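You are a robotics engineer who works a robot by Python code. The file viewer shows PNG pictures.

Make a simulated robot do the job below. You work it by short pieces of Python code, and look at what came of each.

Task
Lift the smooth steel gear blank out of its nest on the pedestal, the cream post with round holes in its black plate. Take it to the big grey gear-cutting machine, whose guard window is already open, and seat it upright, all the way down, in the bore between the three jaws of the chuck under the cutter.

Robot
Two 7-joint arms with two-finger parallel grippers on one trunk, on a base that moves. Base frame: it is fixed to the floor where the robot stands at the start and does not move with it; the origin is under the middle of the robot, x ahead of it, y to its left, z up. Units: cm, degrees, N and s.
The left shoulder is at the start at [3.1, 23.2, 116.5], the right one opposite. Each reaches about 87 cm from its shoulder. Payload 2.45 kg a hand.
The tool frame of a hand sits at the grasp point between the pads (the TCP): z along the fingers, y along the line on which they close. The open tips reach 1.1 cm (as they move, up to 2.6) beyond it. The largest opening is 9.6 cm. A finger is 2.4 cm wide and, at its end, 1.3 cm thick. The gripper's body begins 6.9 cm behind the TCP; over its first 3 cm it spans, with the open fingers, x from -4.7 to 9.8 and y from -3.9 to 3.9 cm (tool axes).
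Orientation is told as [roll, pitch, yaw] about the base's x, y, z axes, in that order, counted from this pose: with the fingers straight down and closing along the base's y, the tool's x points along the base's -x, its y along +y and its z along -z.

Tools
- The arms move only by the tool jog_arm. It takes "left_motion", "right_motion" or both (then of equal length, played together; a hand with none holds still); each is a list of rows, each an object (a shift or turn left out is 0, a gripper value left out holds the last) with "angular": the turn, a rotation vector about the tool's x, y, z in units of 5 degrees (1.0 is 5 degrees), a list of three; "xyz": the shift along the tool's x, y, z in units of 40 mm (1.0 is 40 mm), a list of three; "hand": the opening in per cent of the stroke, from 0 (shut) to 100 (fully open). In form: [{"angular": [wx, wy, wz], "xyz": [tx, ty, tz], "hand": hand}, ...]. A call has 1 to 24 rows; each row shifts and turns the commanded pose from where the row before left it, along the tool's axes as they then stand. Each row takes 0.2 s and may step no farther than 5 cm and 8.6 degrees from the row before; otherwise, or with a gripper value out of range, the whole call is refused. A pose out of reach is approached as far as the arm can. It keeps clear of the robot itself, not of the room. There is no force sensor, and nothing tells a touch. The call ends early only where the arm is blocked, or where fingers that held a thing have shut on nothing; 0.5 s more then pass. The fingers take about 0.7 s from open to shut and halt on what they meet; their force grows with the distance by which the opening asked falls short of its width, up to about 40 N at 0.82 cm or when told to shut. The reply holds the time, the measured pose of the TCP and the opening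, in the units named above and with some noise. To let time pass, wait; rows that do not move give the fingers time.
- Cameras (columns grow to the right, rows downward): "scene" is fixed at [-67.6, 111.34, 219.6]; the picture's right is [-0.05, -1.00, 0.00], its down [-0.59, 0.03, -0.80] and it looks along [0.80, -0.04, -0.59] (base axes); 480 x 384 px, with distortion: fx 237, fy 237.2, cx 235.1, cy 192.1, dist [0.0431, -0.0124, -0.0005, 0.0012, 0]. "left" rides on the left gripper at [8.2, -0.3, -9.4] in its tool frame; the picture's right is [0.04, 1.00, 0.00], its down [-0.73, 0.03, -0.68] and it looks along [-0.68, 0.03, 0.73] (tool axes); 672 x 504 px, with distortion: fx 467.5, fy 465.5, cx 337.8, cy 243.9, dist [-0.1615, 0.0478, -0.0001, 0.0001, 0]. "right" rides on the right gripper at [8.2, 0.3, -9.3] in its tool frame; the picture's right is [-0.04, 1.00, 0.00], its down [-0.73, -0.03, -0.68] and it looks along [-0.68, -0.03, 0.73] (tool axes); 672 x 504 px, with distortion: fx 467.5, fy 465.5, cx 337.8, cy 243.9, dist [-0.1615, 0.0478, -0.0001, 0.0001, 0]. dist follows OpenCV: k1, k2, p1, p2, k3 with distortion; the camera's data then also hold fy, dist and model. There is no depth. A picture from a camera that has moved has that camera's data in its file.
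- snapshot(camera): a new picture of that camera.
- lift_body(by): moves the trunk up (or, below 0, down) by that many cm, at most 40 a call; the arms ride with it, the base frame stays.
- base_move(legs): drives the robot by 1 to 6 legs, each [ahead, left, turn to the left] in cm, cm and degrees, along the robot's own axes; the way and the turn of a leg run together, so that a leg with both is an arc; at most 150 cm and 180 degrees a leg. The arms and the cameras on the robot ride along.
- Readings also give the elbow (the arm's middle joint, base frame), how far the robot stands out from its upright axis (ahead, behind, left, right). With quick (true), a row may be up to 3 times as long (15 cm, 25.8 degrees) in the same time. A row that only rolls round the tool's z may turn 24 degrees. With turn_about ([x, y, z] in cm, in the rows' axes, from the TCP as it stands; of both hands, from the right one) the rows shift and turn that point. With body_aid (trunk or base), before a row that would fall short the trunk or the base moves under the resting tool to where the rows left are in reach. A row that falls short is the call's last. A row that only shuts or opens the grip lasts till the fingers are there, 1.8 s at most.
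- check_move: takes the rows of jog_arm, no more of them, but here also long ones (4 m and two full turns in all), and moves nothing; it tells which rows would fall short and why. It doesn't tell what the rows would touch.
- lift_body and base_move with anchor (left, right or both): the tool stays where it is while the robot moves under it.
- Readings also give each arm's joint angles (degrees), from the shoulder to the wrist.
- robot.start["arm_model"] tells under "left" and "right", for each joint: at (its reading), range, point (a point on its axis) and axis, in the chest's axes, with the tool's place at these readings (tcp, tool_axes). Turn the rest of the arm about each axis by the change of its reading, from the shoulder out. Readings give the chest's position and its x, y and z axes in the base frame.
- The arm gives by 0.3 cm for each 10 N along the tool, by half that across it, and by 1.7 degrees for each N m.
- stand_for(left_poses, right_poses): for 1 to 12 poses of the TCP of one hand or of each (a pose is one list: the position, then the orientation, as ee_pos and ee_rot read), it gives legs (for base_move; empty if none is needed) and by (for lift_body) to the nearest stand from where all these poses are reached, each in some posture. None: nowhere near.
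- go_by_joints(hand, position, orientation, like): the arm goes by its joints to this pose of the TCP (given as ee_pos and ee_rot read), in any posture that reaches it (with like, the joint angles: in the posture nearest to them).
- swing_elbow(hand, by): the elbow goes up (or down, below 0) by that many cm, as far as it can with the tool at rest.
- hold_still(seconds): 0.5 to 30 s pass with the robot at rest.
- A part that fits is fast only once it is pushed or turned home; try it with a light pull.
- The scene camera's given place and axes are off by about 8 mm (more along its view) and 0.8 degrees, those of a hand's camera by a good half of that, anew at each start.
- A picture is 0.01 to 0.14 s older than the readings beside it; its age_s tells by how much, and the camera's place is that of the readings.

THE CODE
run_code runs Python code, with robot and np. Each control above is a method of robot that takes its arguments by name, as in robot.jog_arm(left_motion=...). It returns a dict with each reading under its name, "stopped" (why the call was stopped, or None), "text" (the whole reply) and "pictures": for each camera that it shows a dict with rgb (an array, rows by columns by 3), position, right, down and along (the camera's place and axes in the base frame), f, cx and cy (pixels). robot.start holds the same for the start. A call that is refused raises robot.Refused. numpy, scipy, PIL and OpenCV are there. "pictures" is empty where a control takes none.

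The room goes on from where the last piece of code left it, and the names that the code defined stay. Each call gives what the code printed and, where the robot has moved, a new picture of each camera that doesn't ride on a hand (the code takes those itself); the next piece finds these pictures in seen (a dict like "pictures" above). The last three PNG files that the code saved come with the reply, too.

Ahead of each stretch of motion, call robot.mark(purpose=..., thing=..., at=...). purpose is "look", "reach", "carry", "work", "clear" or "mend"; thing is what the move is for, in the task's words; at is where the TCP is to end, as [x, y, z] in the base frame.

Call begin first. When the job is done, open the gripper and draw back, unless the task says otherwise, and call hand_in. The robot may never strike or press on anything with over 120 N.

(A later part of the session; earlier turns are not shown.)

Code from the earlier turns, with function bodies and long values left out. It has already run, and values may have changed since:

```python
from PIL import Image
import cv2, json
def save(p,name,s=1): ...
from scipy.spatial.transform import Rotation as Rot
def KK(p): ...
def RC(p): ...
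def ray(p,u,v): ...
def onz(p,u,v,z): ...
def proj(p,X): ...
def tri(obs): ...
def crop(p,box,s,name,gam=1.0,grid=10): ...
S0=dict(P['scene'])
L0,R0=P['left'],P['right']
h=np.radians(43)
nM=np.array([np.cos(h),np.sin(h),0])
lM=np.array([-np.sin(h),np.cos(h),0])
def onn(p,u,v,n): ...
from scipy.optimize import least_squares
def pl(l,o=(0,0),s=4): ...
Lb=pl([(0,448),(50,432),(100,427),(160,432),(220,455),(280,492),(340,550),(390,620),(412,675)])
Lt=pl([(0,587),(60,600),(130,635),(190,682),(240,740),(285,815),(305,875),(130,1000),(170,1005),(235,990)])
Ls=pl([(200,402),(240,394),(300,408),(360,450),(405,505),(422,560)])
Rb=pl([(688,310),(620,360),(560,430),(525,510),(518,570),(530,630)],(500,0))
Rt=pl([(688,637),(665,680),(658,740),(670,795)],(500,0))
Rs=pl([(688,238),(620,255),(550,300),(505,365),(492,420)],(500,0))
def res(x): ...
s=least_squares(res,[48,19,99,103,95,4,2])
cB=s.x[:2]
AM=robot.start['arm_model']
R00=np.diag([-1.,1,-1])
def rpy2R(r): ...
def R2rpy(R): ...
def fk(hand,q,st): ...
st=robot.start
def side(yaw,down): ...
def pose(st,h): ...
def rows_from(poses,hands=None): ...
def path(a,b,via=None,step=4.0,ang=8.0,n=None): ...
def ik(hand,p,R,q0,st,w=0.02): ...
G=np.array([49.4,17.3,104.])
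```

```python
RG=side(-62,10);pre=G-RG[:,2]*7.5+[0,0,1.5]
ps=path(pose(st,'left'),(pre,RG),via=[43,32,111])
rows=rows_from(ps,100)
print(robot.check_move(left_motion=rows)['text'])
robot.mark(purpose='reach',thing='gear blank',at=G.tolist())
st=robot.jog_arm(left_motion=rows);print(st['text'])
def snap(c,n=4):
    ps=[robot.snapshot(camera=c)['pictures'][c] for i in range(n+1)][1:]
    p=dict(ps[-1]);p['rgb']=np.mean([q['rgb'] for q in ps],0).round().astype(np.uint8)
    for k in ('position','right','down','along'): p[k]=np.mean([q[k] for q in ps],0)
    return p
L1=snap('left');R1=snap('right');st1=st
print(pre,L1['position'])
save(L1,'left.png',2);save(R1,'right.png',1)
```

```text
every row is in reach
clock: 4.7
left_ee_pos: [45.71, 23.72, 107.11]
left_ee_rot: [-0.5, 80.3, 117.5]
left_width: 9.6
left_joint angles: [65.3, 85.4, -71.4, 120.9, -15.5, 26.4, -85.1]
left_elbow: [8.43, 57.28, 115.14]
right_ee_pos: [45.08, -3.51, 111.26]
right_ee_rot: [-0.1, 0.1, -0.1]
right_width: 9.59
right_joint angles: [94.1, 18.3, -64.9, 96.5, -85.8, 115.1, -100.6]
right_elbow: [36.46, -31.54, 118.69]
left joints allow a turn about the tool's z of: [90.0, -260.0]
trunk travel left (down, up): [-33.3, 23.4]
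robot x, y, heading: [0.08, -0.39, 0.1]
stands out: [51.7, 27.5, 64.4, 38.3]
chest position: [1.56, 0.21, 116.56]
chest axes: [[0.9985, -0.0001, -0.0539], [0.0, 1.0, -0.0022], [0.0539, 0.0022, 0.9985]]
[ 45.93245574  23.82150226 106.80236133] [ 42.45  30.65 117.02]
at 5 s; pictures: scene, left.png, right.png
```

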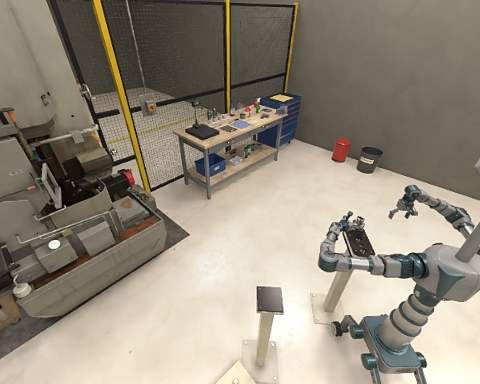

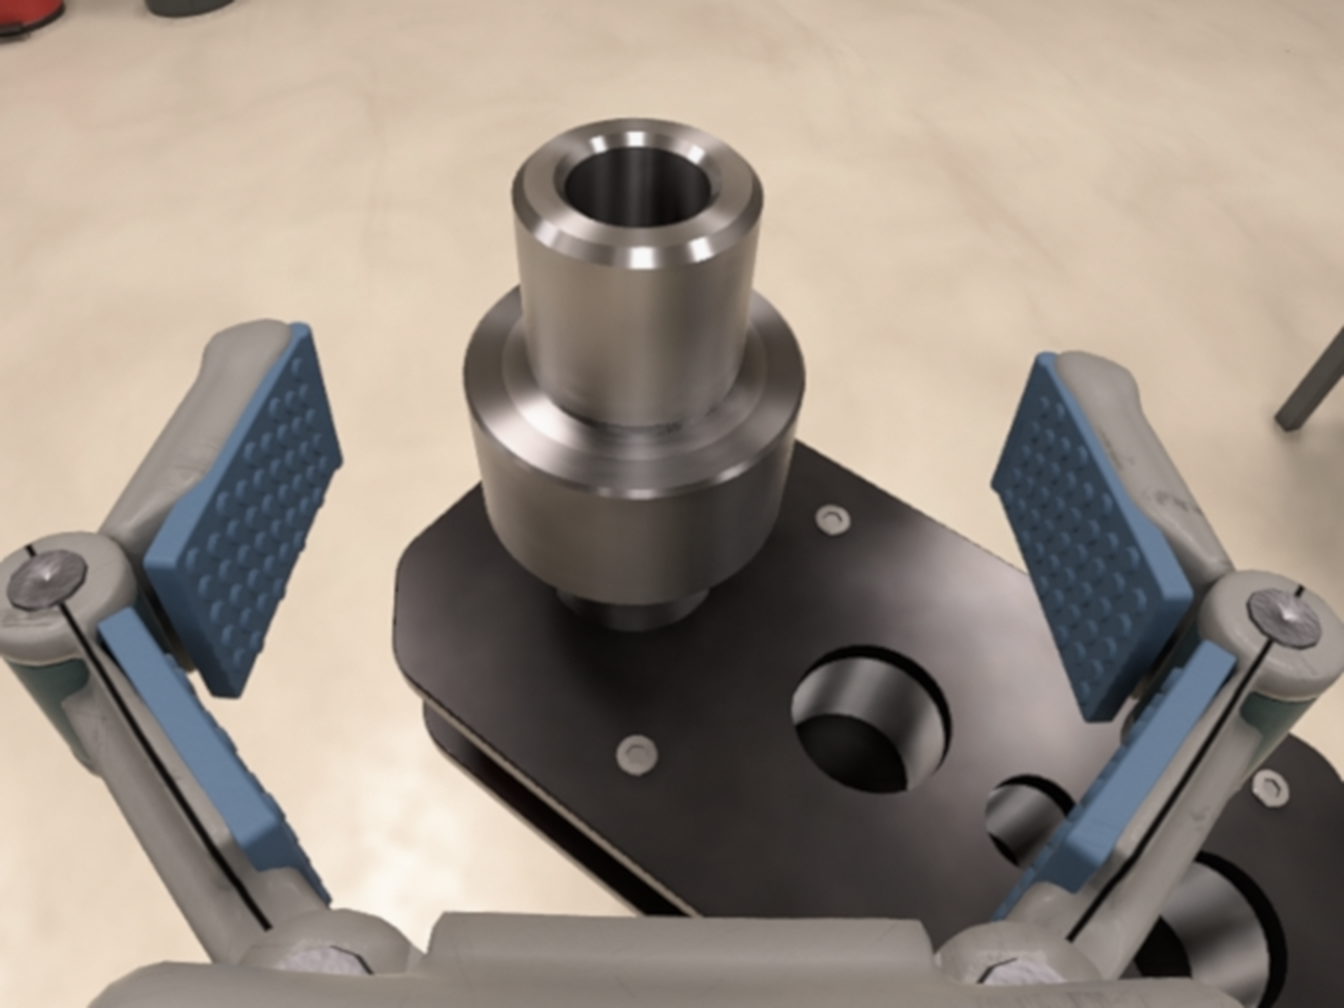

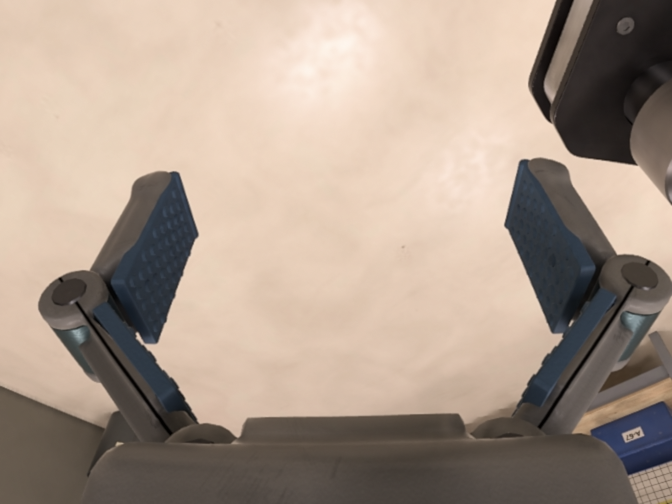

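```python
p2=lambda l: pl(l,(0,0),2)
L1t=p2([(463,375),(478,425),(520,468),(570,490),(635,499),(700,488),(760,455),(795,415),(805,375)])
L1b=p2([(487,515),(510,555),(555,588),(630,603),(710,587),(755,555),(778,518)])
L1s=p2([(560,598),(590,622),(632,631),(675,622),(705,598)])
L1u=p2([(512,195),(525,230),(570,258),(640,269),(705,258),(750,230),(764,198)])
L1v=p2([(530,375),(560,410),(635,430),(710,410),(738,378)])
FL=p2([(308,326),(342,463),(168,568),(240,695),(1037,355),(992,485),(1170,598),(1087,718)])
FR=pl([(268,259),(297,352),(187,420),(235,513),(780,242),(757,337),(876,402),(829,497)],(0,0),1.5)
def mount(p,st,h):
    t,R=pose(st,h);M=RC(p)@R;u,_,vt=np.linalg.svd(M);return R.T@(p['position']-t),u@vt
MT={'left':mount(L1,st1,'left'),'right':mount(R1,st1,'right')}
print(MT)
def adj(p,d):
    q=dict(p);M=RC(p);q['position']=p['position']+M.T@d[:3]
    M=Rot.from_rotvec(np.radians(d[3:])).as_matrix()@M
    q['right'],q['down'],q['along']=M;return q
def toolcam(p,h):
    q=dict(p);q['position']=MT[h][0];q['right'],q['down'],q['along']=MT[h][1];return q
def circ_res(p,pts,c,z,R):
    r=[]
    for u,v in pts:
        X=onz(p,u,v,z);d=X[:2]-c;a=np.arctan2(d[1],d[0])
        aa=a+np.array([-.02,0,.02]);U=proj(p,np.c_[c[0]+R*np.cos(aa),c[1]+R*np.sin(aa),[z]*3])
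        t=U[2]-U[0];t/=np.linalg.norm(t);r.append((u-U[1,0])*t[1]-(v-U[1,1])*t[0])
    return r
def res1(x):
    c=x[:2];zb,zt,zp,R,rs,zu,zv,ru=x[2:10];dl=x[10:16];dr=x[16:22];A=np.r_[x[22:24],zp+.05];B=np.r_[x[24:26],zp+.05];w1,z1,w2,z2=x[26:30]
    a0,a1,b0=adj(L0,dl),adj(L1,dl),adj(R0,dr);r=[]
    for p,pts,z,RR in [(a0,Lb,zb,R),(b0,Rb,zb,R),(a1,L1b,zb,R),(a0,Lt,zt,R),(b0,Rt,zt,R),(a1,L1t,zt,R),(a0,Ls,zp,rs),(b0,Rs,zp,rs),(a1,L1s,zp,rs),(a1,L1u,zu,ru),(a1,L1v,zv,ru)]:
        r+=circ_res(p,pts,c,z,RR)
    r+=list(proj(a0,A)[0]-pl([(527,359)])[0])+list(proj(a1,A)[0]-p2([(636,755)])[0])+list(proj(b0,B)[0]-pl([(502,102)],(500,0))[0])+list(proj(a1,B)[0]-p2([(833,520)])[0])
    F=np.array([[sx*w,sy*4.8,z] for sy in (-1,1) for w,z in ((w1,z1),(w2,z2)) for sx in (1,-1)])
    r+=list(((proj(adj(toolcam(L1,'left'),dl),F)-FL)/1.5).ravel())+list(((proj(adj(toolcam(R1,'right'),dr),F)-FR)/1.5).ravel())
    r+=list(dl/.35)+list(dr/.35)
    return r
s1=least_squares(res1,[49.4,17.3,97.5,101.7,93.7,3.86,2.5,107,102.5,2.4]+[0]*12+[45,24,45,13,1,1,1.2,-3])
print(s1.x[:10].round(2),s1.x[10:16].round(2),s1.x[16:22].round(2),s1.x[22:].round(2),np.abs(s1.fun).max(),np.std(s1.fun))
print(np.sqrt(np.diag(np.linalg.inv(s1.jac.T@s1.jac))).round(2))
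DL,DR=s1.x[10:16],s1.x[16:22]
# depth of an empty nest
a1=adj(L1,DL);zp=s1.x[4]
rim=p2([(791,705),(810,665),(860,644),(920,665),(951,725),(930,778),(880,793),(825,770)])
bot=p2([(800,725),(835,713),(870,722),(895,745),(907,780)])
s=least_squares(lambda x:circ_res(a1,rim,x[:2],zp,x[2])+circ_res(a1,bot,x[:2],x[3],x[2]),[41,17,2.6,90]);print(s.x,np.abs(s.fun).max())
```

```text
{'left': (array([ 8.47899253, -0.38864504, -9.20957332]), array([[ 3.94937380e-02,  9.99219515e-01, -7.78597987e-04],
       [-7.33092528e-01,  2.84456820e-02, -6.79533802e-01],
       [-6.78981288e-01,  2.74081143e-02,  7.33643786e-01]])), 'right': (array([ 8.25707912,  0.34920149, -9.40622681]), array([[-3.81053415e-02,  9.99273597e-01,  5.10292346e-04],
       [-7.32560111e-01, -2.75874209e-02, -6.80143086e-01],
       [-6.79634951e-01, -2.62909044e-02,  7.33079206e-01]]))}
[ 50.01  17.28  97.15 101.37  93.4    3.87   2.53 105.89 101.66   2.39] [ 0.15  0.42  0.8  -0.5   0.27  0.12] [-0.3   0.28 -0.01  0.03  0.25 -0.37] [46.88 22.6  45.42 13.22  1.15  1.09  1.12 -3.09] 3.0260457994312255 1.0465338001981503
[0.05 0.06 0.08 0.07 0.1  0.02 0.04 0.05 0.08 0.02 0.03 0.06 0.05 0.13
 0.1  0.11 0.06 0.07 0.05 0.19 0.26 0.12 0.06 0.06 0.06 0.08 0.02 0.06
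 0.02 0.06]
[41.99901824 18.55765694  2.17545979 95.99279772] 12.602971100042467
at 5 s; pictures: none, as the robot has not moved
```

```python
r=robot.snapshot(camera='left');print(r.keys())
for i in range(6):
    p=robot.snapshot(camera='left')['pictures']['left'];print(p['position'],p['along'],p['right'])
print(L1['position'],L1['along'],L1['right'])
print(mount(L0,robot.start,'left'),mount(R0,robot.start,'right'))
print([m for m in dir(robot) if not m.startswith('_')])
print(fk('left',st['left_joint angles'],st)[0])
```

```text
dict_keys(['stopped', 'text', 'taken', 'pictures'])
[ 42.45  30.65 117.02] [ 0.2626 -0.5499 -0.7929] [-0.8796 -0.4742  0.0376]
[ 42.45  30.65 117.02] [ 0.2626 -0.5499 -0.7929] [-0.8796 -0.4742  0.0376]
[ 42.45  30.65 117.02] [ 0.2626 -0.5499 -0.7929] [-0.8796 -0.4742  0.0376]
[ 42.45  30.65 117.02] [ 0.2626 -0.5499 -0.7929] [-0.8796 -0.4742  0.0376]
[ 42.45  30.65 117.02] [ 0.2626 -0.5499 -0.7929] [-0.8796 -0.4742  0.0376]
[ 42.45  30.65 117.02] [ 0.2626 -0.5499 -0.7929] [-0.8796 -0.4742  0.0376]
[ 42.45  30.65 117.02] [ 0.2626 -0.5499 -0.7929] [-0.8796 -0.4742  0.0376]
(array([ 8.12, -0.49, -9.59]), array([[ 0.04070394,  0.99916899,  0.00212507],
       [-0.73488361,  0.0313784 , -0.67746695],
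       [-0.67697066,  0.02601389,  0.73555014]])) (array([ 8.26702673,  0.33921901, -9.38619196]), array([[-3.81742686e-02,  9.99270970e-01, -5.03813507e-04],
       [-7.31895992e-01, -2.83032386e-02, -6.80828307e-01],
       [-6.80346223e-01, -2.56213836e-02,  7.32442873e-01]]))
['Refused', 'start']
[ 45.42904678  23.42663788 107.37248865]
at 5 s; pictures: none, as the robot has not moved
```

```python
print({k:(v['position'],v['along']) for k,v in st['pictures'].items()})
r=robot.check_move(left_motion=[{'xyz':[0,0,0.1]}]);print(r.keys(),r['text'])
crop(L1,(380,300,560,450),6,'a.png',0.6)
```

```text
{}
dict_keys(['stopped', 'text', 'every row is in reach', 'pictures']) every row is in reach
at 5 s; pictures: scene, a.png
```

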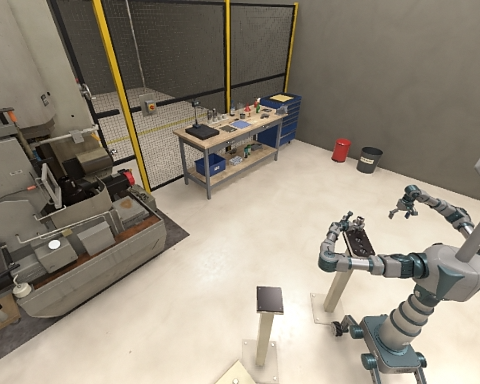

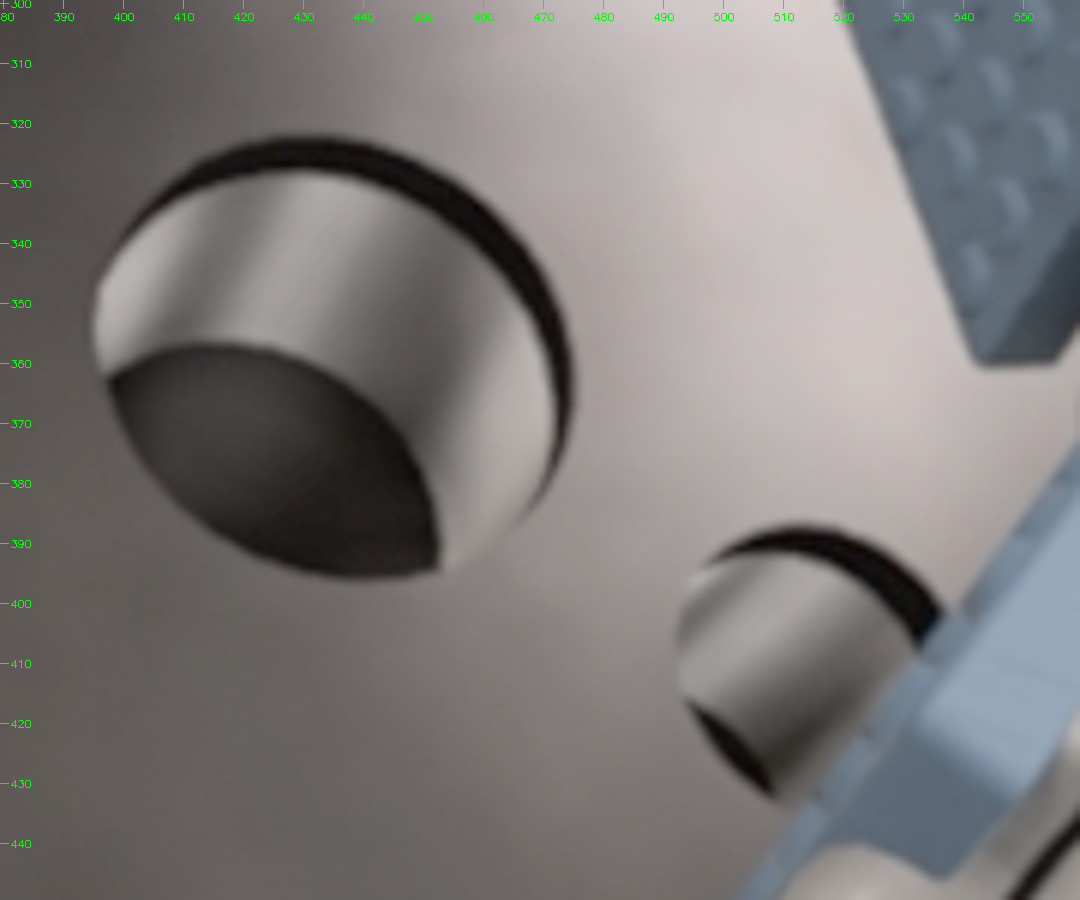

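```python
def orth(M): u,_,vt=np.linalg.svd(M);return u@vt
MT={'left':(np.array([8.2,-.3,-9.4]),orth(mount(L0,robot.start,'left')[1]+mount(L1,st1,'left')[1])),'right':(np.array([8.2,.3,-9.3]),mount(R1,st1,'right')[1])}
def own(p,st,h):
    t,R=pose(st,h);q=dict(p);q['raw']=p.get('raw',{k:p[k] for k in ('position','right','down','along')});q['position']=t+R@MT[h][0];q['right'],q['down'],q['along']=MT[h][1]@R.T;q['tcp']=(t,R);return q
L0,L1,R0=own(L0,robot.start,'left'),own(L1,st1,'left'),own(R0,robot.start,'right')
s1=least_squares(res1,s1.x)
print(s1.x[:10].round(2),s1.x[10:16].round(2),s1.x[16:22].round(2),s1.x[22:].round(2),np.abs(s1.fun).max(),np.std(s1.fun))
DL,DR=s1.x[10:16],s1.x[16:22]
a1=adj(L1,DL);zp=s1.x[4]
s=least_squares(lambda x:circ_res(a1,rim,x[:2],zp,x[2]),[41,17,2.]);print(s.x,np.abs(s.fun).max())
for z in np.arange(88,93,.5): print(z,[round(np.linalg.norm(onz(a1,u,v,z)[:2]-s.x[:2]),2) for u,v in bot])
t,R=pose(st,'left');print(R.T@(np.r_[s1.x[:2],104]-t))
```

```text
[ 49.87  17.5   97.07 101.3   93.33   3.87   2.55 105.87 101.62   2.39] [ 0.03  0.22  0.57 -0.13  0.04  0.21] [-0.3   0.58 -0.33 -0.44  0.03 -0.13] [46.71 22.83 45.23 13.41  1.14  0.82  1.11 -3.36] 2.8275903654637204 0.9326396448906095
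[41.78702669 18.76059228  2.15913817] 1.2037971895495814
88.0 [np.float64(2.26), np.float64(2.46), np.float64(2.51), np.float64(2.44), np.float64(2.3)]
88.5 [np.float64(2.11), np.float64(2.23), np.float64(2.25), np.float64(2.21), np.float64(2.14)]
89.0 [np.float64(1.98), np.float64(2.0), np.float64(1.99), np.float64(1.98), np.float64(2.01)]
89.5 [np.float64(1.88), np.float64(1.78), np.float64(1.74), np.float64(1.76), np.float64(1.89)]
90.0 [np.float64(1.79), np.float64(1.58), np.float64(1.48), np.float64(1.56), np.float64(1.8)]
90.5 [np.float64(1.74), np.float64(1.38), np.float64(1.23), np.float64(1.36), np.float64(1.73)]
91.0 [np.float64(1.71), np.float64(1.21), np.float64(0.97), np.float64(1.18), np.float64(1.7)]
91.5 [np.float64(1.72), np.float64(1.07), np.float64(0.72), np.float64(1.04), np.float64(1.69)]
92.0 [np.float64(1.76), np.float64(0.97), np.float64(0.46), np.float64(0.94), np.float64(1.73)]
92.5 [np.float64(1.83), np.float64(0.93), np.float64(0.21), np.float64(0.9), np.float64(1.79)]
[-1.81278786 -0.749916    7.85973437]
at 5 s; pictures: none, as the robot has not moved
```

```python
G=np.r_[s1.x[:2],104.0]
ps=path(pose(st,'left'),(G,RG),step=2.2)
robot.mark(purpose='reach',thing='gear blank',at=G.tolist())
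st=robot.jog_arm(left_motion=rows_from(ps,[95,88,80,72]));print(st['text'])
def cam(h,n=4): return adj(own(snap(h,n),st,h),DL if h=='left' else DR)
L2=cam('left');st2=st
def drawc(p,circs,s=2,name=None,box=None,gam=1):
    a=(255*(p['rgb']/255.)**gam).astype(np.uint8)
    x0,y0,x1,y1=box or (0,0,a.shape[1],a.shape[0])
    im=np.array(Image.fromarray(a[y0:y1,x0:x1]).resize(((x1-x0)*s,(y1-y0)*s),Image.BICUBIC))
    for c in circs:
        C,R=np.array(c[0],float),c[1];ax=np.array(c[2]) if len(c)>2 else np.array([0,0,1.])
        e1=np.cross(ax,[0,1,0.01]);e1/=np.linalg.norm(e1);e2=np.cross(ax,e1);aa=np.linspace(0,2*np.pi,49)
        U=(proj(p,C+R*(np.outer(np.cos(aa),e1)+np.outer(np.sin(aa),e2)))-[x0,y0]+.5)*s
        for u in U:
            if np.all(np.abs(u)<1e4): cv2.circle(im,(int(u[0]),int(u[1])),1,(0,255,0),-1)
    if name: Image.fromarray(im).save(name)
    return im
x=s1.x
drawc(L2,[([x[0],x[1],x[3]],x[5]),([x[0],x[1],x[2]],x[5]),([x[0],x[1],x[7]],x[9])],2,'left.png');print(G)
```

```text
clock: 5.9
left_ee_pos: [49.88, 17.25, 103.88]
left_ee_rot: [-0.4, 79.7, 117.6]
left_width: 6.92
left_joint angles: [68.2, 72.2, -76.8, 117.1, -27.0, 17.6, -77.1]
left_elbow: [15.27, 55.17, 111.78]
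right_ee_pos: [45.11, -3.54, 111.25]
right_ee_rot: [-0.1, 0.1, -0.1]
right_width: 9.59
right_joint angles: [94.1, 18.2, -64.9, 96.5, -85.8, 115.1, -100.5]
right_elbow: [36.79, -31.53, 118.47]
left joints allow a turn about the tool's z of: [130.0, -320.0]
trunk travel left (down, up): [-33.3, 23.4]
robot x, y, heading: [0.08, -0.39, 0.1]
stands out: [55.1, 27.5, 62.4, 38.4]
chest position: [1.48, 0.11, 116.63]
chest axes: [[0.9985, 0.0, -0.0544], [-0.0001, 1.0, -0.0017], [0.0544, 0.0017, 0.9985]]
[ 49.86918379  17.5028392  104.        ]
at 6 s; pictures: scene, left.png
```

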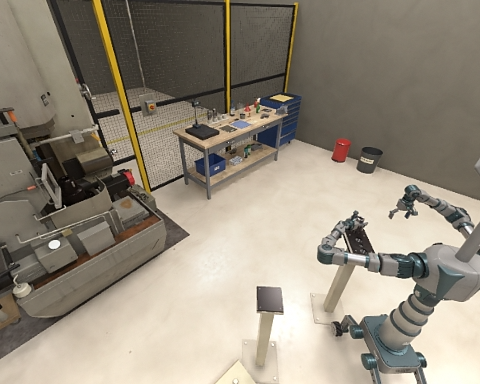

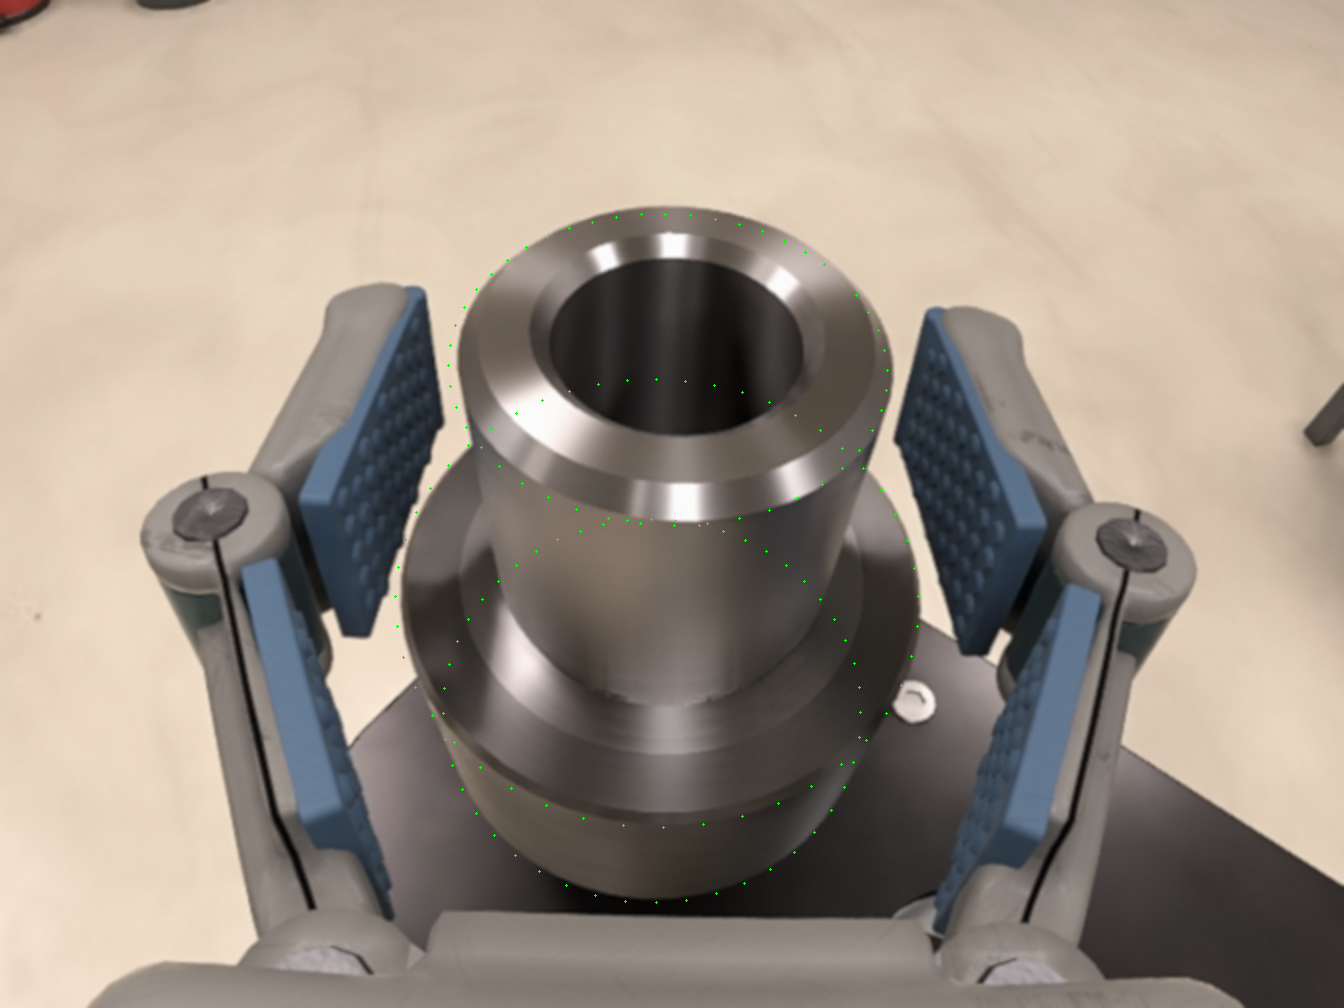

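```python
st=robot.jog_arm(left_motion=[{'hand':0}]);print(st['left_width'],st['left_ee_pos'],st['left_ee_rot'],st['stopped'])
L3=cam('left');st3=st
t,R=pose(st,'left')
if 4.3<st['left_width']<5.0:
    robot.mark(purpose='carry',thing='gear blank',at=(t+[0,0,10]).tolist())
    st=robot.jog_arm(left_motion=rows_from([(t+[0,0,z],R) for z in (0,.5,1.4,2.5,3.7,5,6.6,8.4,10)]));print(st['text'])
    L4=cam('left');R4=cam('right');st4=st;S4=snap('scene')
    save(L4,'left.png',2);save(R4,'right.png',1);crop(S4,(310,180,400,280),8,'b.png',0.8)
```

```text
4.71 [49.92, 17.3, 103.92] [0.1, 79.7, 118.3] None
clock: 9.6
left_ee_pos: [49.92, 17.45, 113.92]
left_ee_rot: [1.5, 79.7, 119.6]
left_width: 4.71
left_joint angles: [92.4, 74.3, -86.6, 119.7, -36.9, 20.8, -53.1]
left_elbow: [15.49, 55.51, 116.47]
right_ee_pos: [45.32, -3.55, 111.31]
right_ee_rot: [-0.2, 0.2, -0.1]
right_width: 9.59
right_joint angles: [94.3, 18.4, -64.7, 96.9, -85.5, 115.3, -100.2]
right_elbow: [36.33, -31.3, 118.67]
left joints allow a turn about the tool's z of: [140.0, -280.0]
trunk travel left (down, up): [-33.3, 23.4]
robot x, y, heading: [0.08, -0.39, 0.1]
stands out: [54.4, 27.5, 62.8, 38.3]
chest position: [1.83, 0.25, 116.37]
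chest axes: [[0.9983, -0.0002, -0.058], [0.0, 1.0, -0.0032], [0.058, 0.0032, 0.9983]]
at 10 s; pictures: scene, left.png, right.png, b.png
```

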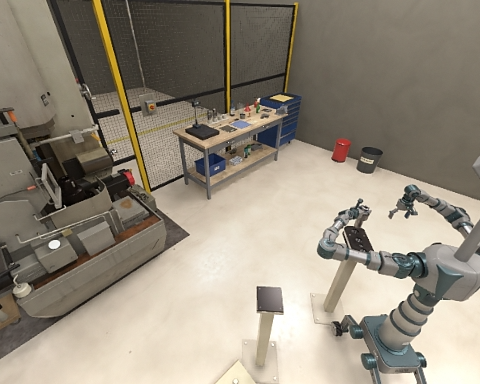

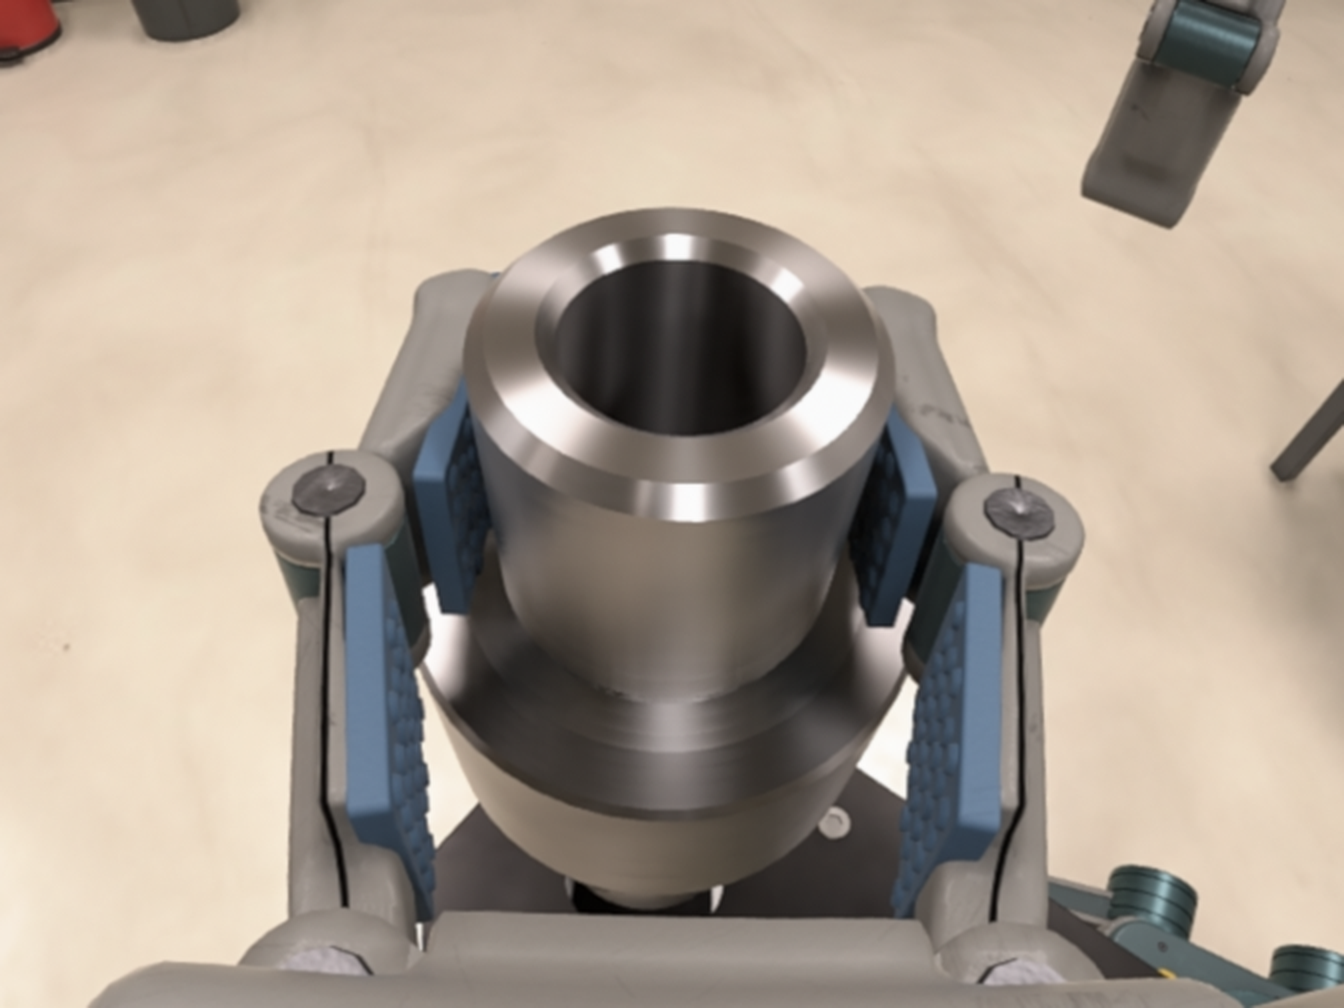

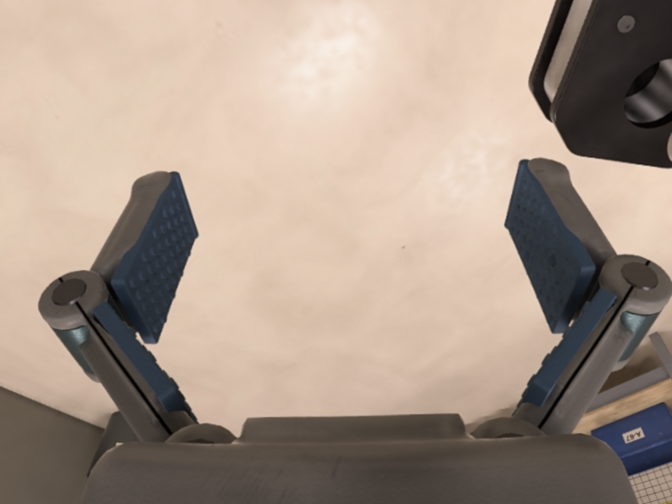

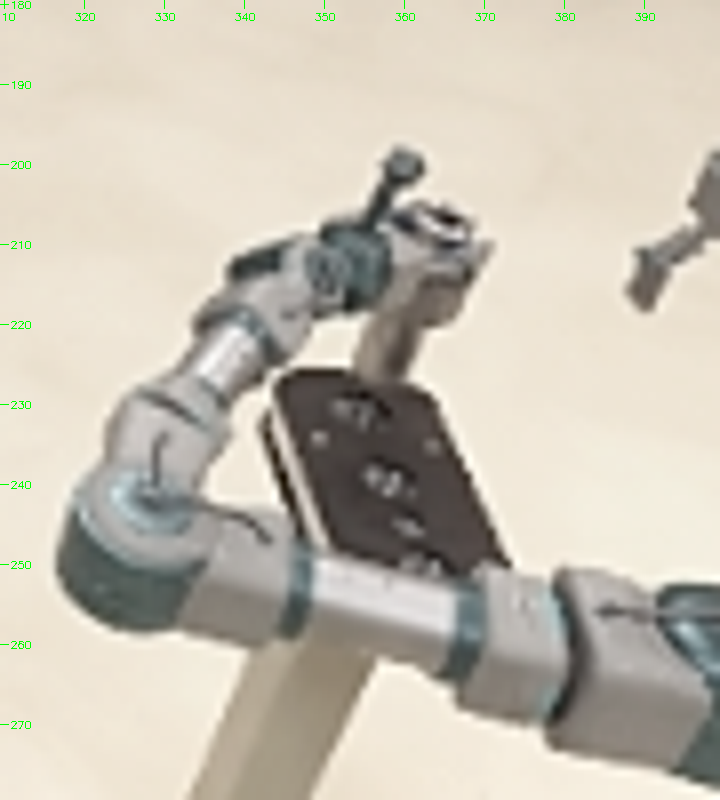

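```python
for n,(u,v,z) in dict(pedA=(310,292.5,0),pedB=(314,322.5,0),pedC=(338,294,0),wheelFL=(336,328,6),p2A=(726/3,1018/3,0),p2B=(830/3,1022/3,0),p2C=(835/3,1148/3,0),wall1=(890/3,418/3,0),wall2=(479,200,0),bin1=(340,162,0),bin2=(366,172,0),bench2=(827/3,482/3,0)).items():
    print(n,onz(S0,u,v,z).round(1))
crop(S4,(200,250,480,384),5,'b.png',1.3)
print(proj(S4,[[49.9,17.5,z] for z in (93.3,97,99,101,107,116.1)]))
t,R=pose(st,'left')
for x in (76,80,82,84,86,88):
    for z in (108,116):
        ps=path((t,R),([x,23,z],side(0,10)),step=4)
        print(x,z,robot.check_move(left_motion=rows_from(ps))['text'])
```

```text
pedA [59.6 30.8  0. ]
pedB [31.7 36.1  0. ]
pedC [56.9  4.1  0. ]
wheelFL [23.8 21.1  6. ]
p2A [ 21.2 100.9   0. ]
p2B [18.8 72.   0. ]
p2C [-8.8 76.3  0. ]
wall1 [419.  -51.2  -0. ]
wall2 [ 191.4 -255.5    0. ]
bin1 [ 313.5 -104.6    0. ]
bin2 [ 276.2 -134.6    0. ]
bench2 [325.8  13.3   0. ]
[[356.13783084 232.26748   ]
 [357.70085768 228.61095099]
 [358.56376083 226.59509711]
 [359.43969532 224.55083284]
 [362.14883575 218.24104035]
 [366.50717411 208.12993822]]
76 108 every row is in reach
76 116 every row is in reach
80 108 every row is in reach
80 116 every row is in reach
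82 108 every row is in reach
82 116 every row is in reach
84 108 every row is in reach
84 116 every row is in reach
86 108 every row is in reach
86 116 every row is in reach
88 108 every row is in reach
88 116 every row is in reach
at 10 s; pictures: scene, b.png
```

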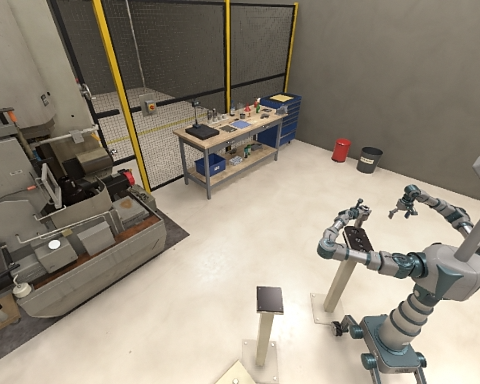

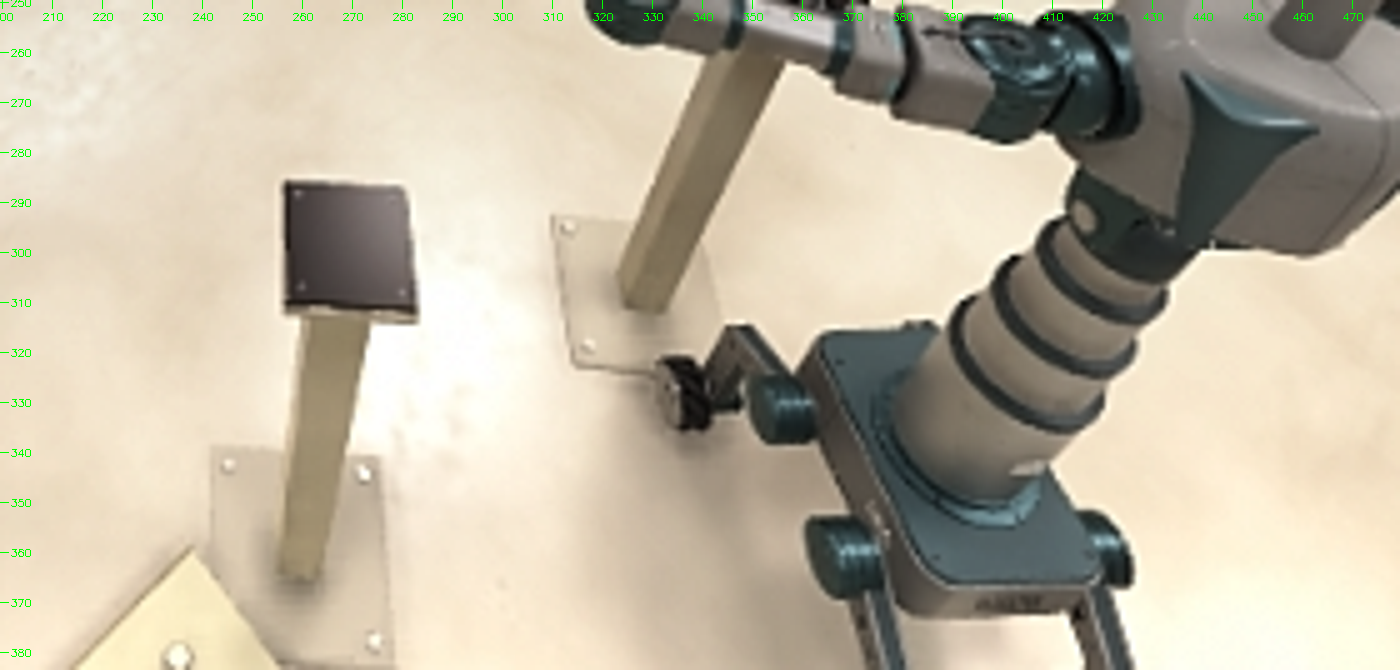

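```python
def R2(a): a=np.radians(a);return np.array([[np.cos(a),-np.sin(a)],[np.sin(a),np.cos(a)]])
def leg(a,b):
    dth=b[2]-a[2];v=R2(a[2]+dth/2).T@(np.array(b[:2])-a[:2])/np.sinc(dth/360);return [float(v[0]),float(v[1]),float(dth)]
def sim(a,l):
    return [np.r_[np.array(a[:2])+R2(a[2]+l[2]*t/2)@np.array(l[:2])*t*np.sinc(l[2]*t/360),a[2]+l[2]*t] for t in np.linspace(0,1,30)]
def M2(n,l,z=0): return n*nM+l*lM+[0,0,z]
way=[np.array(st['robot x, y, heading']),np.array([-9,-38,.1]),np.array([70,-38,.1]),np.array([112,30,43.]),np.r_[M2(145,72)[:2],43.]]
legs=[leg(a,b) for a,b in zip(way,way[1:])];print(np.round(legs,1))
cs=np.array([[59.6,30.8],[31.7,36.1],[27,8],[56,3],[59.6,30.8]]);obs=np.vstack([np.linspace(a,b,10) for a,b in zip(cs,cs[1:])]+[[[21.2,100.9],[18.8,72]]])
cl=[]
for a,l in zip(way,legs):
    cl.append(min(np.linalg.norm(np.maximum(np.abs((obs-p[:2])@R2(p[2]))-[28,26],0),axis=1).min() for p in sim(a,l)[3:]))
print(cl)
if min(cl[1:])>8:
    t,R=pose(st,'left')
    robot.mark(purpose='carry',thing='gear blank',at=np.r_[way[-1][:2]+R2(43)@t[:2],t[2]].tolist())
    st=robot.base_move(legs=legs);print(st['text'])
    L5=cam('left');R5=cam('right');S5=snap('scene');st5=st
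    save(L5,'left.png',1);save(R5,'right.png',1);save(S5,'scene.png',3)
```

```text
[[-9.100e+00 -3.760e+01  0.000e+00]
 [ 7.900e+01 -1.000e-01  0.000e+00]
 [ 6.560e+01  4.900e+01  4.290e+01]
 [ 4.260e+01  1.264e+02  0.000e+00]]
[np.float64(0.0), np.float64(14.953054422512558), np.float64(2.6769942956248602), np.float64(14.187173340599145)]
at 10 s; pictures: none, as the robot has not moved
```

```python
way=[np.array(st['robot x, y, heading']),np.array([-12,-38,.1]),np.array([84,-38,.1]),np.array([114,30,43.]),np.r_[M2(145,72)[:2],43.]]
legs=[leg(a,b) for a,b in zip(way,way[1:])];print(np.round(legs,1).tolist())
cl=[]
for a,l in zip(way,legs):
    cl.append(min(np.linalg.norm(np.maximum(np.abs((obs-p[:2])@R2(p[2]))-[28,26],0),axis=1).min() for p in sim(a,l)[3:]))
print(cl)
if min(cl[1:])>8:
    t,R=pose(st,'left')
    robot.mark(purpose='carry',thing='gear blank',at=np.r_[way[-1][:2]+R2(43)@t[:2],t[2]].tolist())
    st=robot.base_move(legs=legs);print(st['text'])
    L5=cam('left');R5=cam('right');S5=snap('scene');st5=st
    save(L5,'left.png',1);save(R5,'right.png',1);save(S5,'scene.png',3)
```

```text
[[-12.1, -37.6, 0.0], [96.0, -0.2, 0.0], [54.1, 53.5, 42.9], [41.2, 127.8, 0.0]]
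[np.float64(0.19104610359427454), np.float64(14.954622009202666), np.float64(9.94600886037469), np.float64(15.498566184881803)]
clock: 26.7
left_ee_pos: [78.77, 200.9, 113.96]
left_ee_rot: [1.4, 79.7, 163.3]
left_width: 4.71
left_joint angles: [92.8, 74.1, -87.0, 119.8, -37.5, 20.6, -52.4]
left_elbow: [27.64, 204.08, 116.66]
right_ee_pos: [89.92, 182.38, 111.32]
right_ee_rot: [-0.3, 0.2, 43.9]
right_width: 9.59
right_joint angles: [94.2, 18.8, -64.6, 97.2, -85.4, 115.3, -100.3]
right_elbow: [103.28, 155.99, 118.64]
trunk travel left (down, up): [-33.3, 23.4]
robot x, y, heading: [54.76, 153.46, 44.0]
stands out: [54.5, 30.8, 63.1, 38.2]
chest position: [55.8, 155.21, 116.39]
chest axes: [[0.7198, 0.6918, -0.0586], [-0.6932, 0.7207, -0.0059], [0.0381, 0.0449, 0.9983]]
at 27 s; pictures: scene, left.png, right.png, scene.png
```

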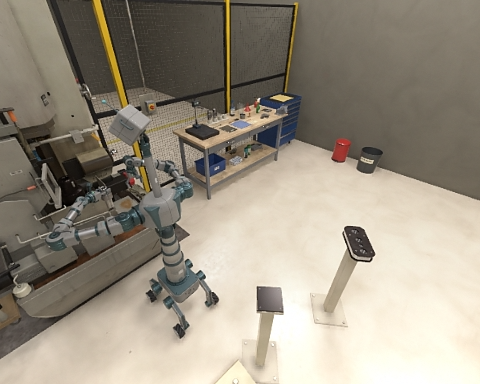

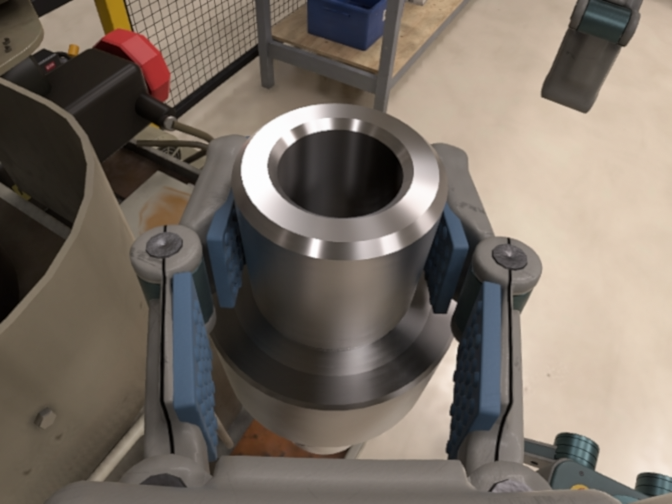

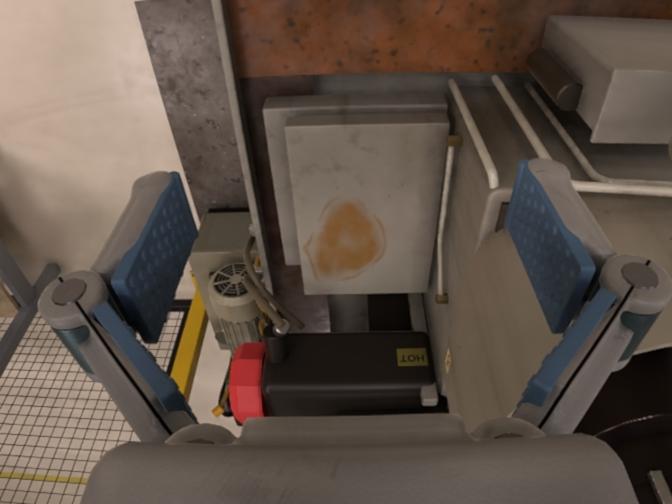

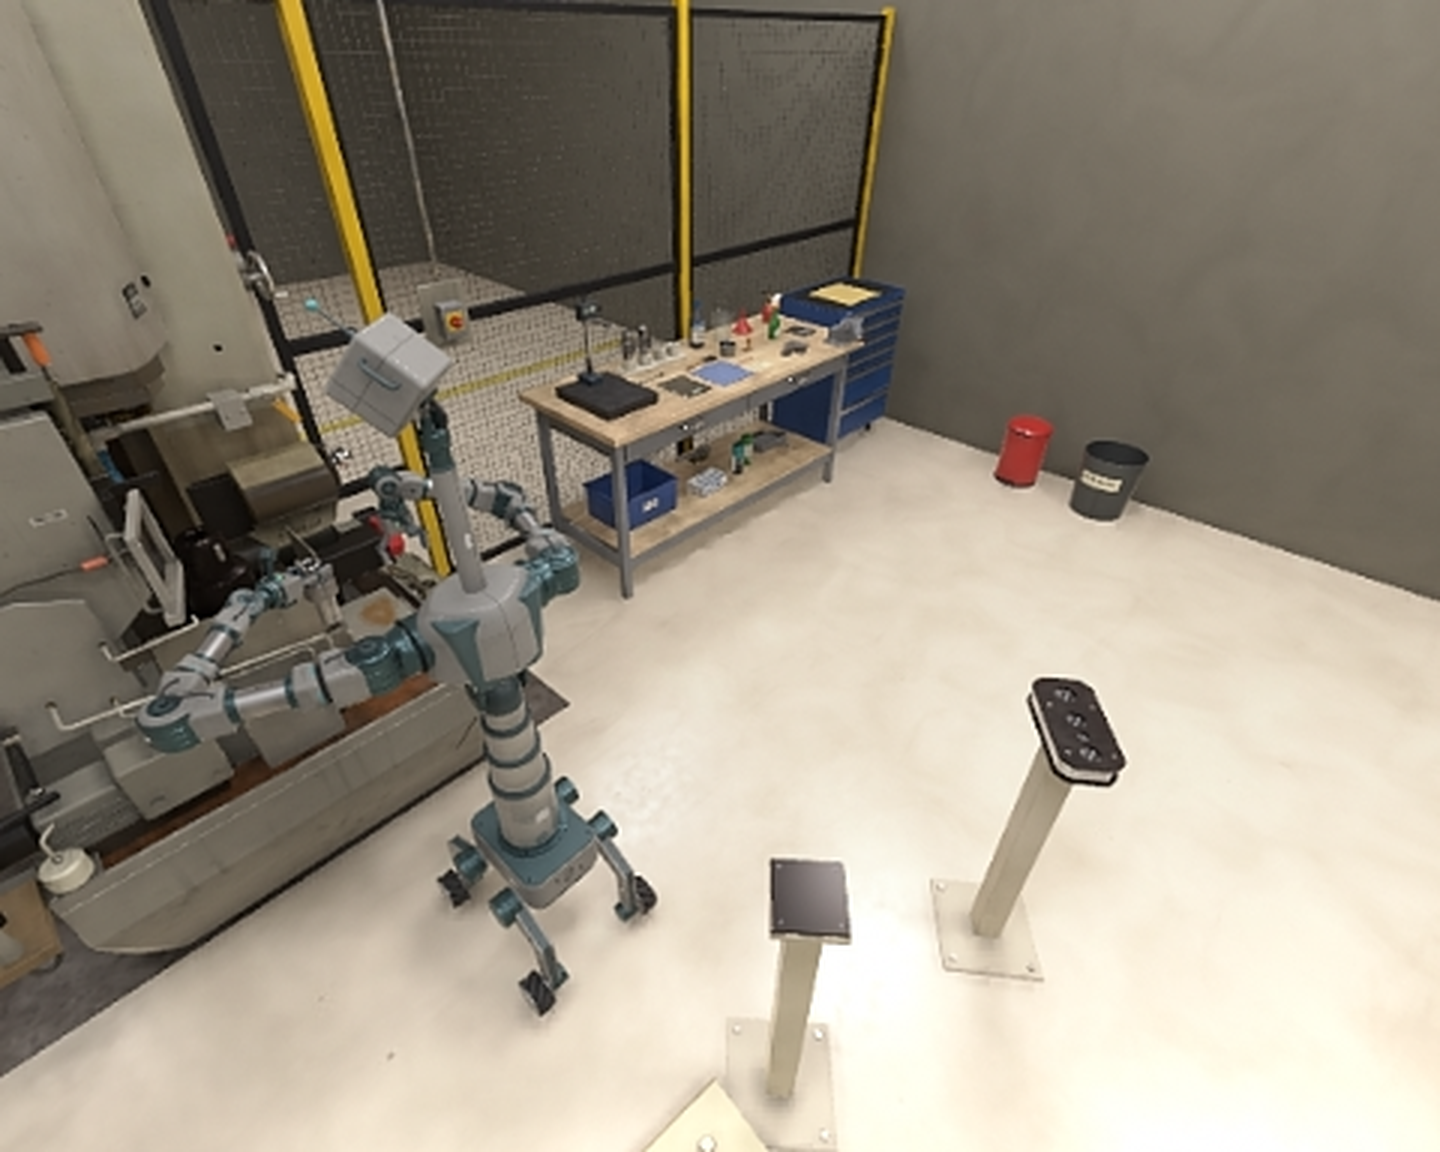

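```python
def m(X): return np.array([X@nM,X@lM,X[2]]).round(2)
def trim(o): X,e=tri(o);return m(X),np.round(e,2)
print('stain',trim([(S0,125.5,203.5),(R5,345,240)]))
print('plate c',trim([(S0,147,213),(R5,286,124)]),trim([(S0,128,195.5),(R5,304,294)]))
print('red',trim([(S0,129,177),(R5,248,380),(L5,135,60)]))
print('pipe elbow',trim([(S0,109,211),(R5,495,187)]))
print('guard far end',[ (z,m(onz(L5,0,80,z)),m(onz(L5,82,130,z)),m(onz(L5,70,240,z)),m(onz(L5,0,325,z)), m(onz(S0,70,204,z)),m(onz(S0,104,186,z))) for z in (85,90,95,100)])
print('tray side',m(onz(R5,217,0,45)),m(onz(R5,268,280,45)))
print(m(pose(st,'left')[0]),m(pose(st,'right')[0]),m(np.r_[st['robot x, y, heading'][:2],0]))
crop(R5,(400,250,672,504),4,'a.png',0.5,20)
```

```text
stain (array([223.93,  72.27,  75.37]), array([0.82, 0.82]))
plate c (array([210.6 ,  62.67,  65.24]), array([1.61, 1.61])) (array([231.53,  66.  ,  77.66]), array([0.31, 0.31]))
red (array([256.79,  52.7 ,  78.77]), array([2.64, 2.61, 0.32]))
pipe elbow (array([212.09,  89.11,  82.52]), array([2.34, 2.34]))
guard far end [(85, array([262.92,  73.69,  85.  ]), array([241.44,  75.27,  85.  ]), array([228.21,  88.36,  85.  ]), array([226.33,  99.09,  85.  ]), array([245.8, 110.1,  85. ]), array([252.69,  78.18,  85.  ])), (90, array([253.51,  77.14,  90.  ]), array([234.85,  78.51,  90.  ]), array([223.35,  89.89,  90.  ]), array([221.72,  99.21,  90.  ]), array([237.65, 110.75,  90.  ]), array([244.29,  80.01,  90.  ])), (95, array([244.1 ,  80.59,  95.  ]), array([228.26,  81.76,  95.  ]), array([218.5 ,  91.42,  95.  ]), array([217.11,  99.33,  95.  ]), array([229.51, 111.4 ,  95.  ]), array([235.89,  81.85,  95.  ])), (100, array([234.7 ,  84.05, 100.  ]), array([221.67,  85.  , 100.  ]), array([213.64,  92.95, 100.  ]), array([212.5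 ,  99.45, 100.  ]), array([221.36, 112.04, 100.  ]), array([227.49,  83.68, 100.  ]))]
tray side [199.65  52.42  45.  ] [262.7  53.   45. ]
[194.62  93.21 113.96] [190.15  72.06 111.32] [144.71  74.89   0.  ]
at 27 s; pictures: a.png
```

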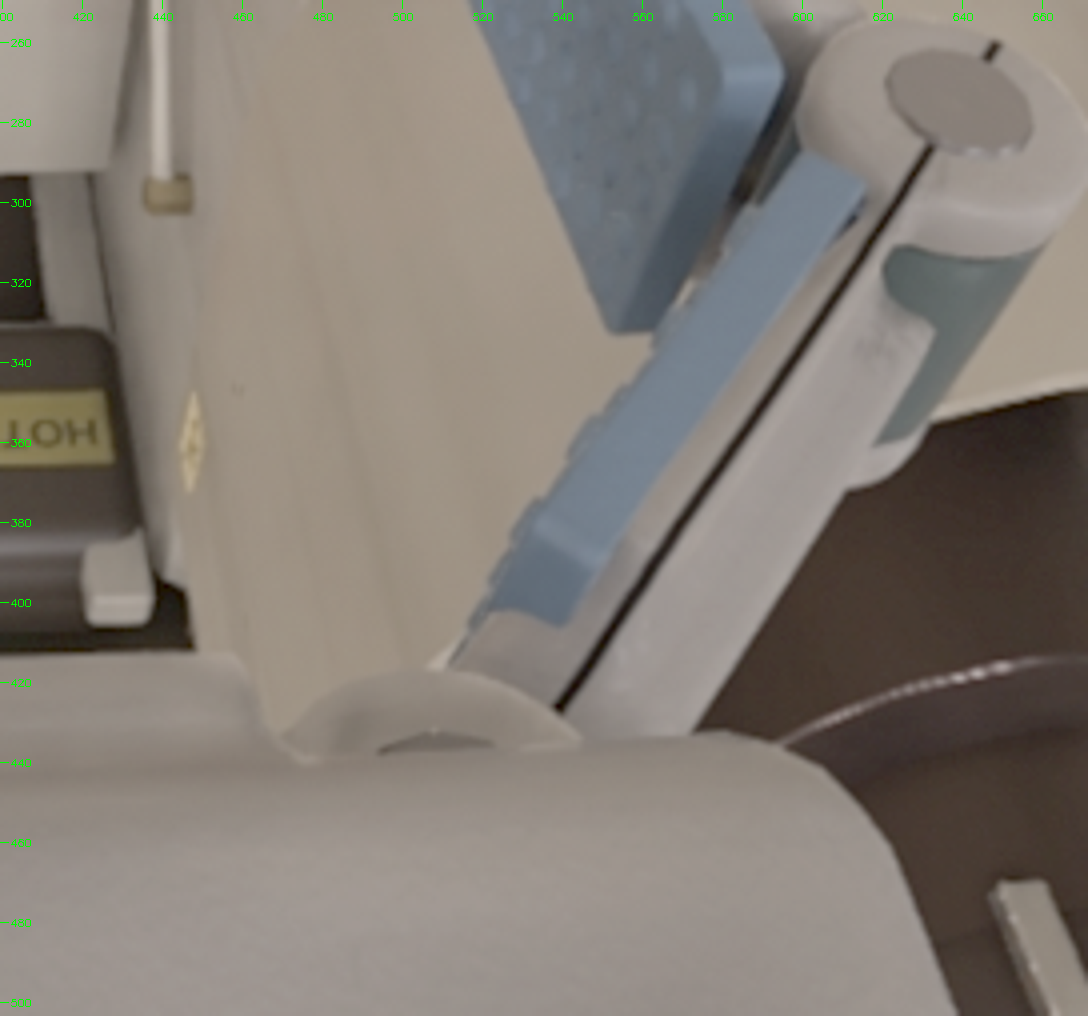

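```python
def lookpose(camM,yaw,el):
    # right hand, camera under the hand; yaw from the machine's n axis
    R=Rot.from_euler('z',43+yaw,degrees=True).as_matrix()@Rot.from_euler('y',-(47.2+el),degrees=True).as_matrix()@R00
    return M2(*camM)-R@MT['right'][0],R
tg=lookpose((176,68,138),47,1)
rows=rows_from(path(pose(st,'right'),tg,step=3,ang=7));print(m(tg[0]),len(rows))
r=robot.check_move(right_motion=rows);print(r['text'])
if r['text'].startswith('every'):
    robot.mark(purpose='look',thing='chuck and guard window',at=tg[0].tolist())
    st=robot.jog_arm(right_motion=rows);print(st['text'])
    R6=cam('right');S6=snap('scene');st6=st
    Image.fromarray((255*(R6['rgb']/255.)**.7).astype(np.uint8)[::-1,::-1]).resize((1344,1008),Image.BICUBIC).save('right.png')
```

```text
[184.68  76.86 137.91] 10
every row is in reach
clock: 30.0
left_ee_pos: [78.74, 200.54, 113.85]
left_ee_rot: [1.4, 79.7, 163.4]
left_width: 4.71
left_joint angles: [91.9, 74.4, -86.5, 119.7, -36.6, 20.8, -53.6]
left_elbow: [27.62, 204.17, 116.66]
right_ee_pos: [82.59, 181.57, 138.03]
right_ee_rot: [0.5, -48.5, 89.3]
right_width: 9.59
right_joint angles: [122.1, 26.3, -56.9, 104.7, -83.4, 88.2, -136.5]
right_elbow: [101.61, 148.31, 133.54]
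right joints allow a turn about the tool's z of: [310.0, -30.0]
trunk travel left (down, up): [-33.3, 23.4]
robot x, y, heading: [54.78, 153.43, 44.0]
stands out: [54.3, 30.7, 62.8, 43.3]
chest position: [55.85, 154.93, 116.56]
chest axes: [[0.7197, 0.692, -0.0568], [-0.6932, 0.7207, -0.0028], [0.0389, 0.0414, 0.9984]]
at 30 s; pictures: scene, right.png
```

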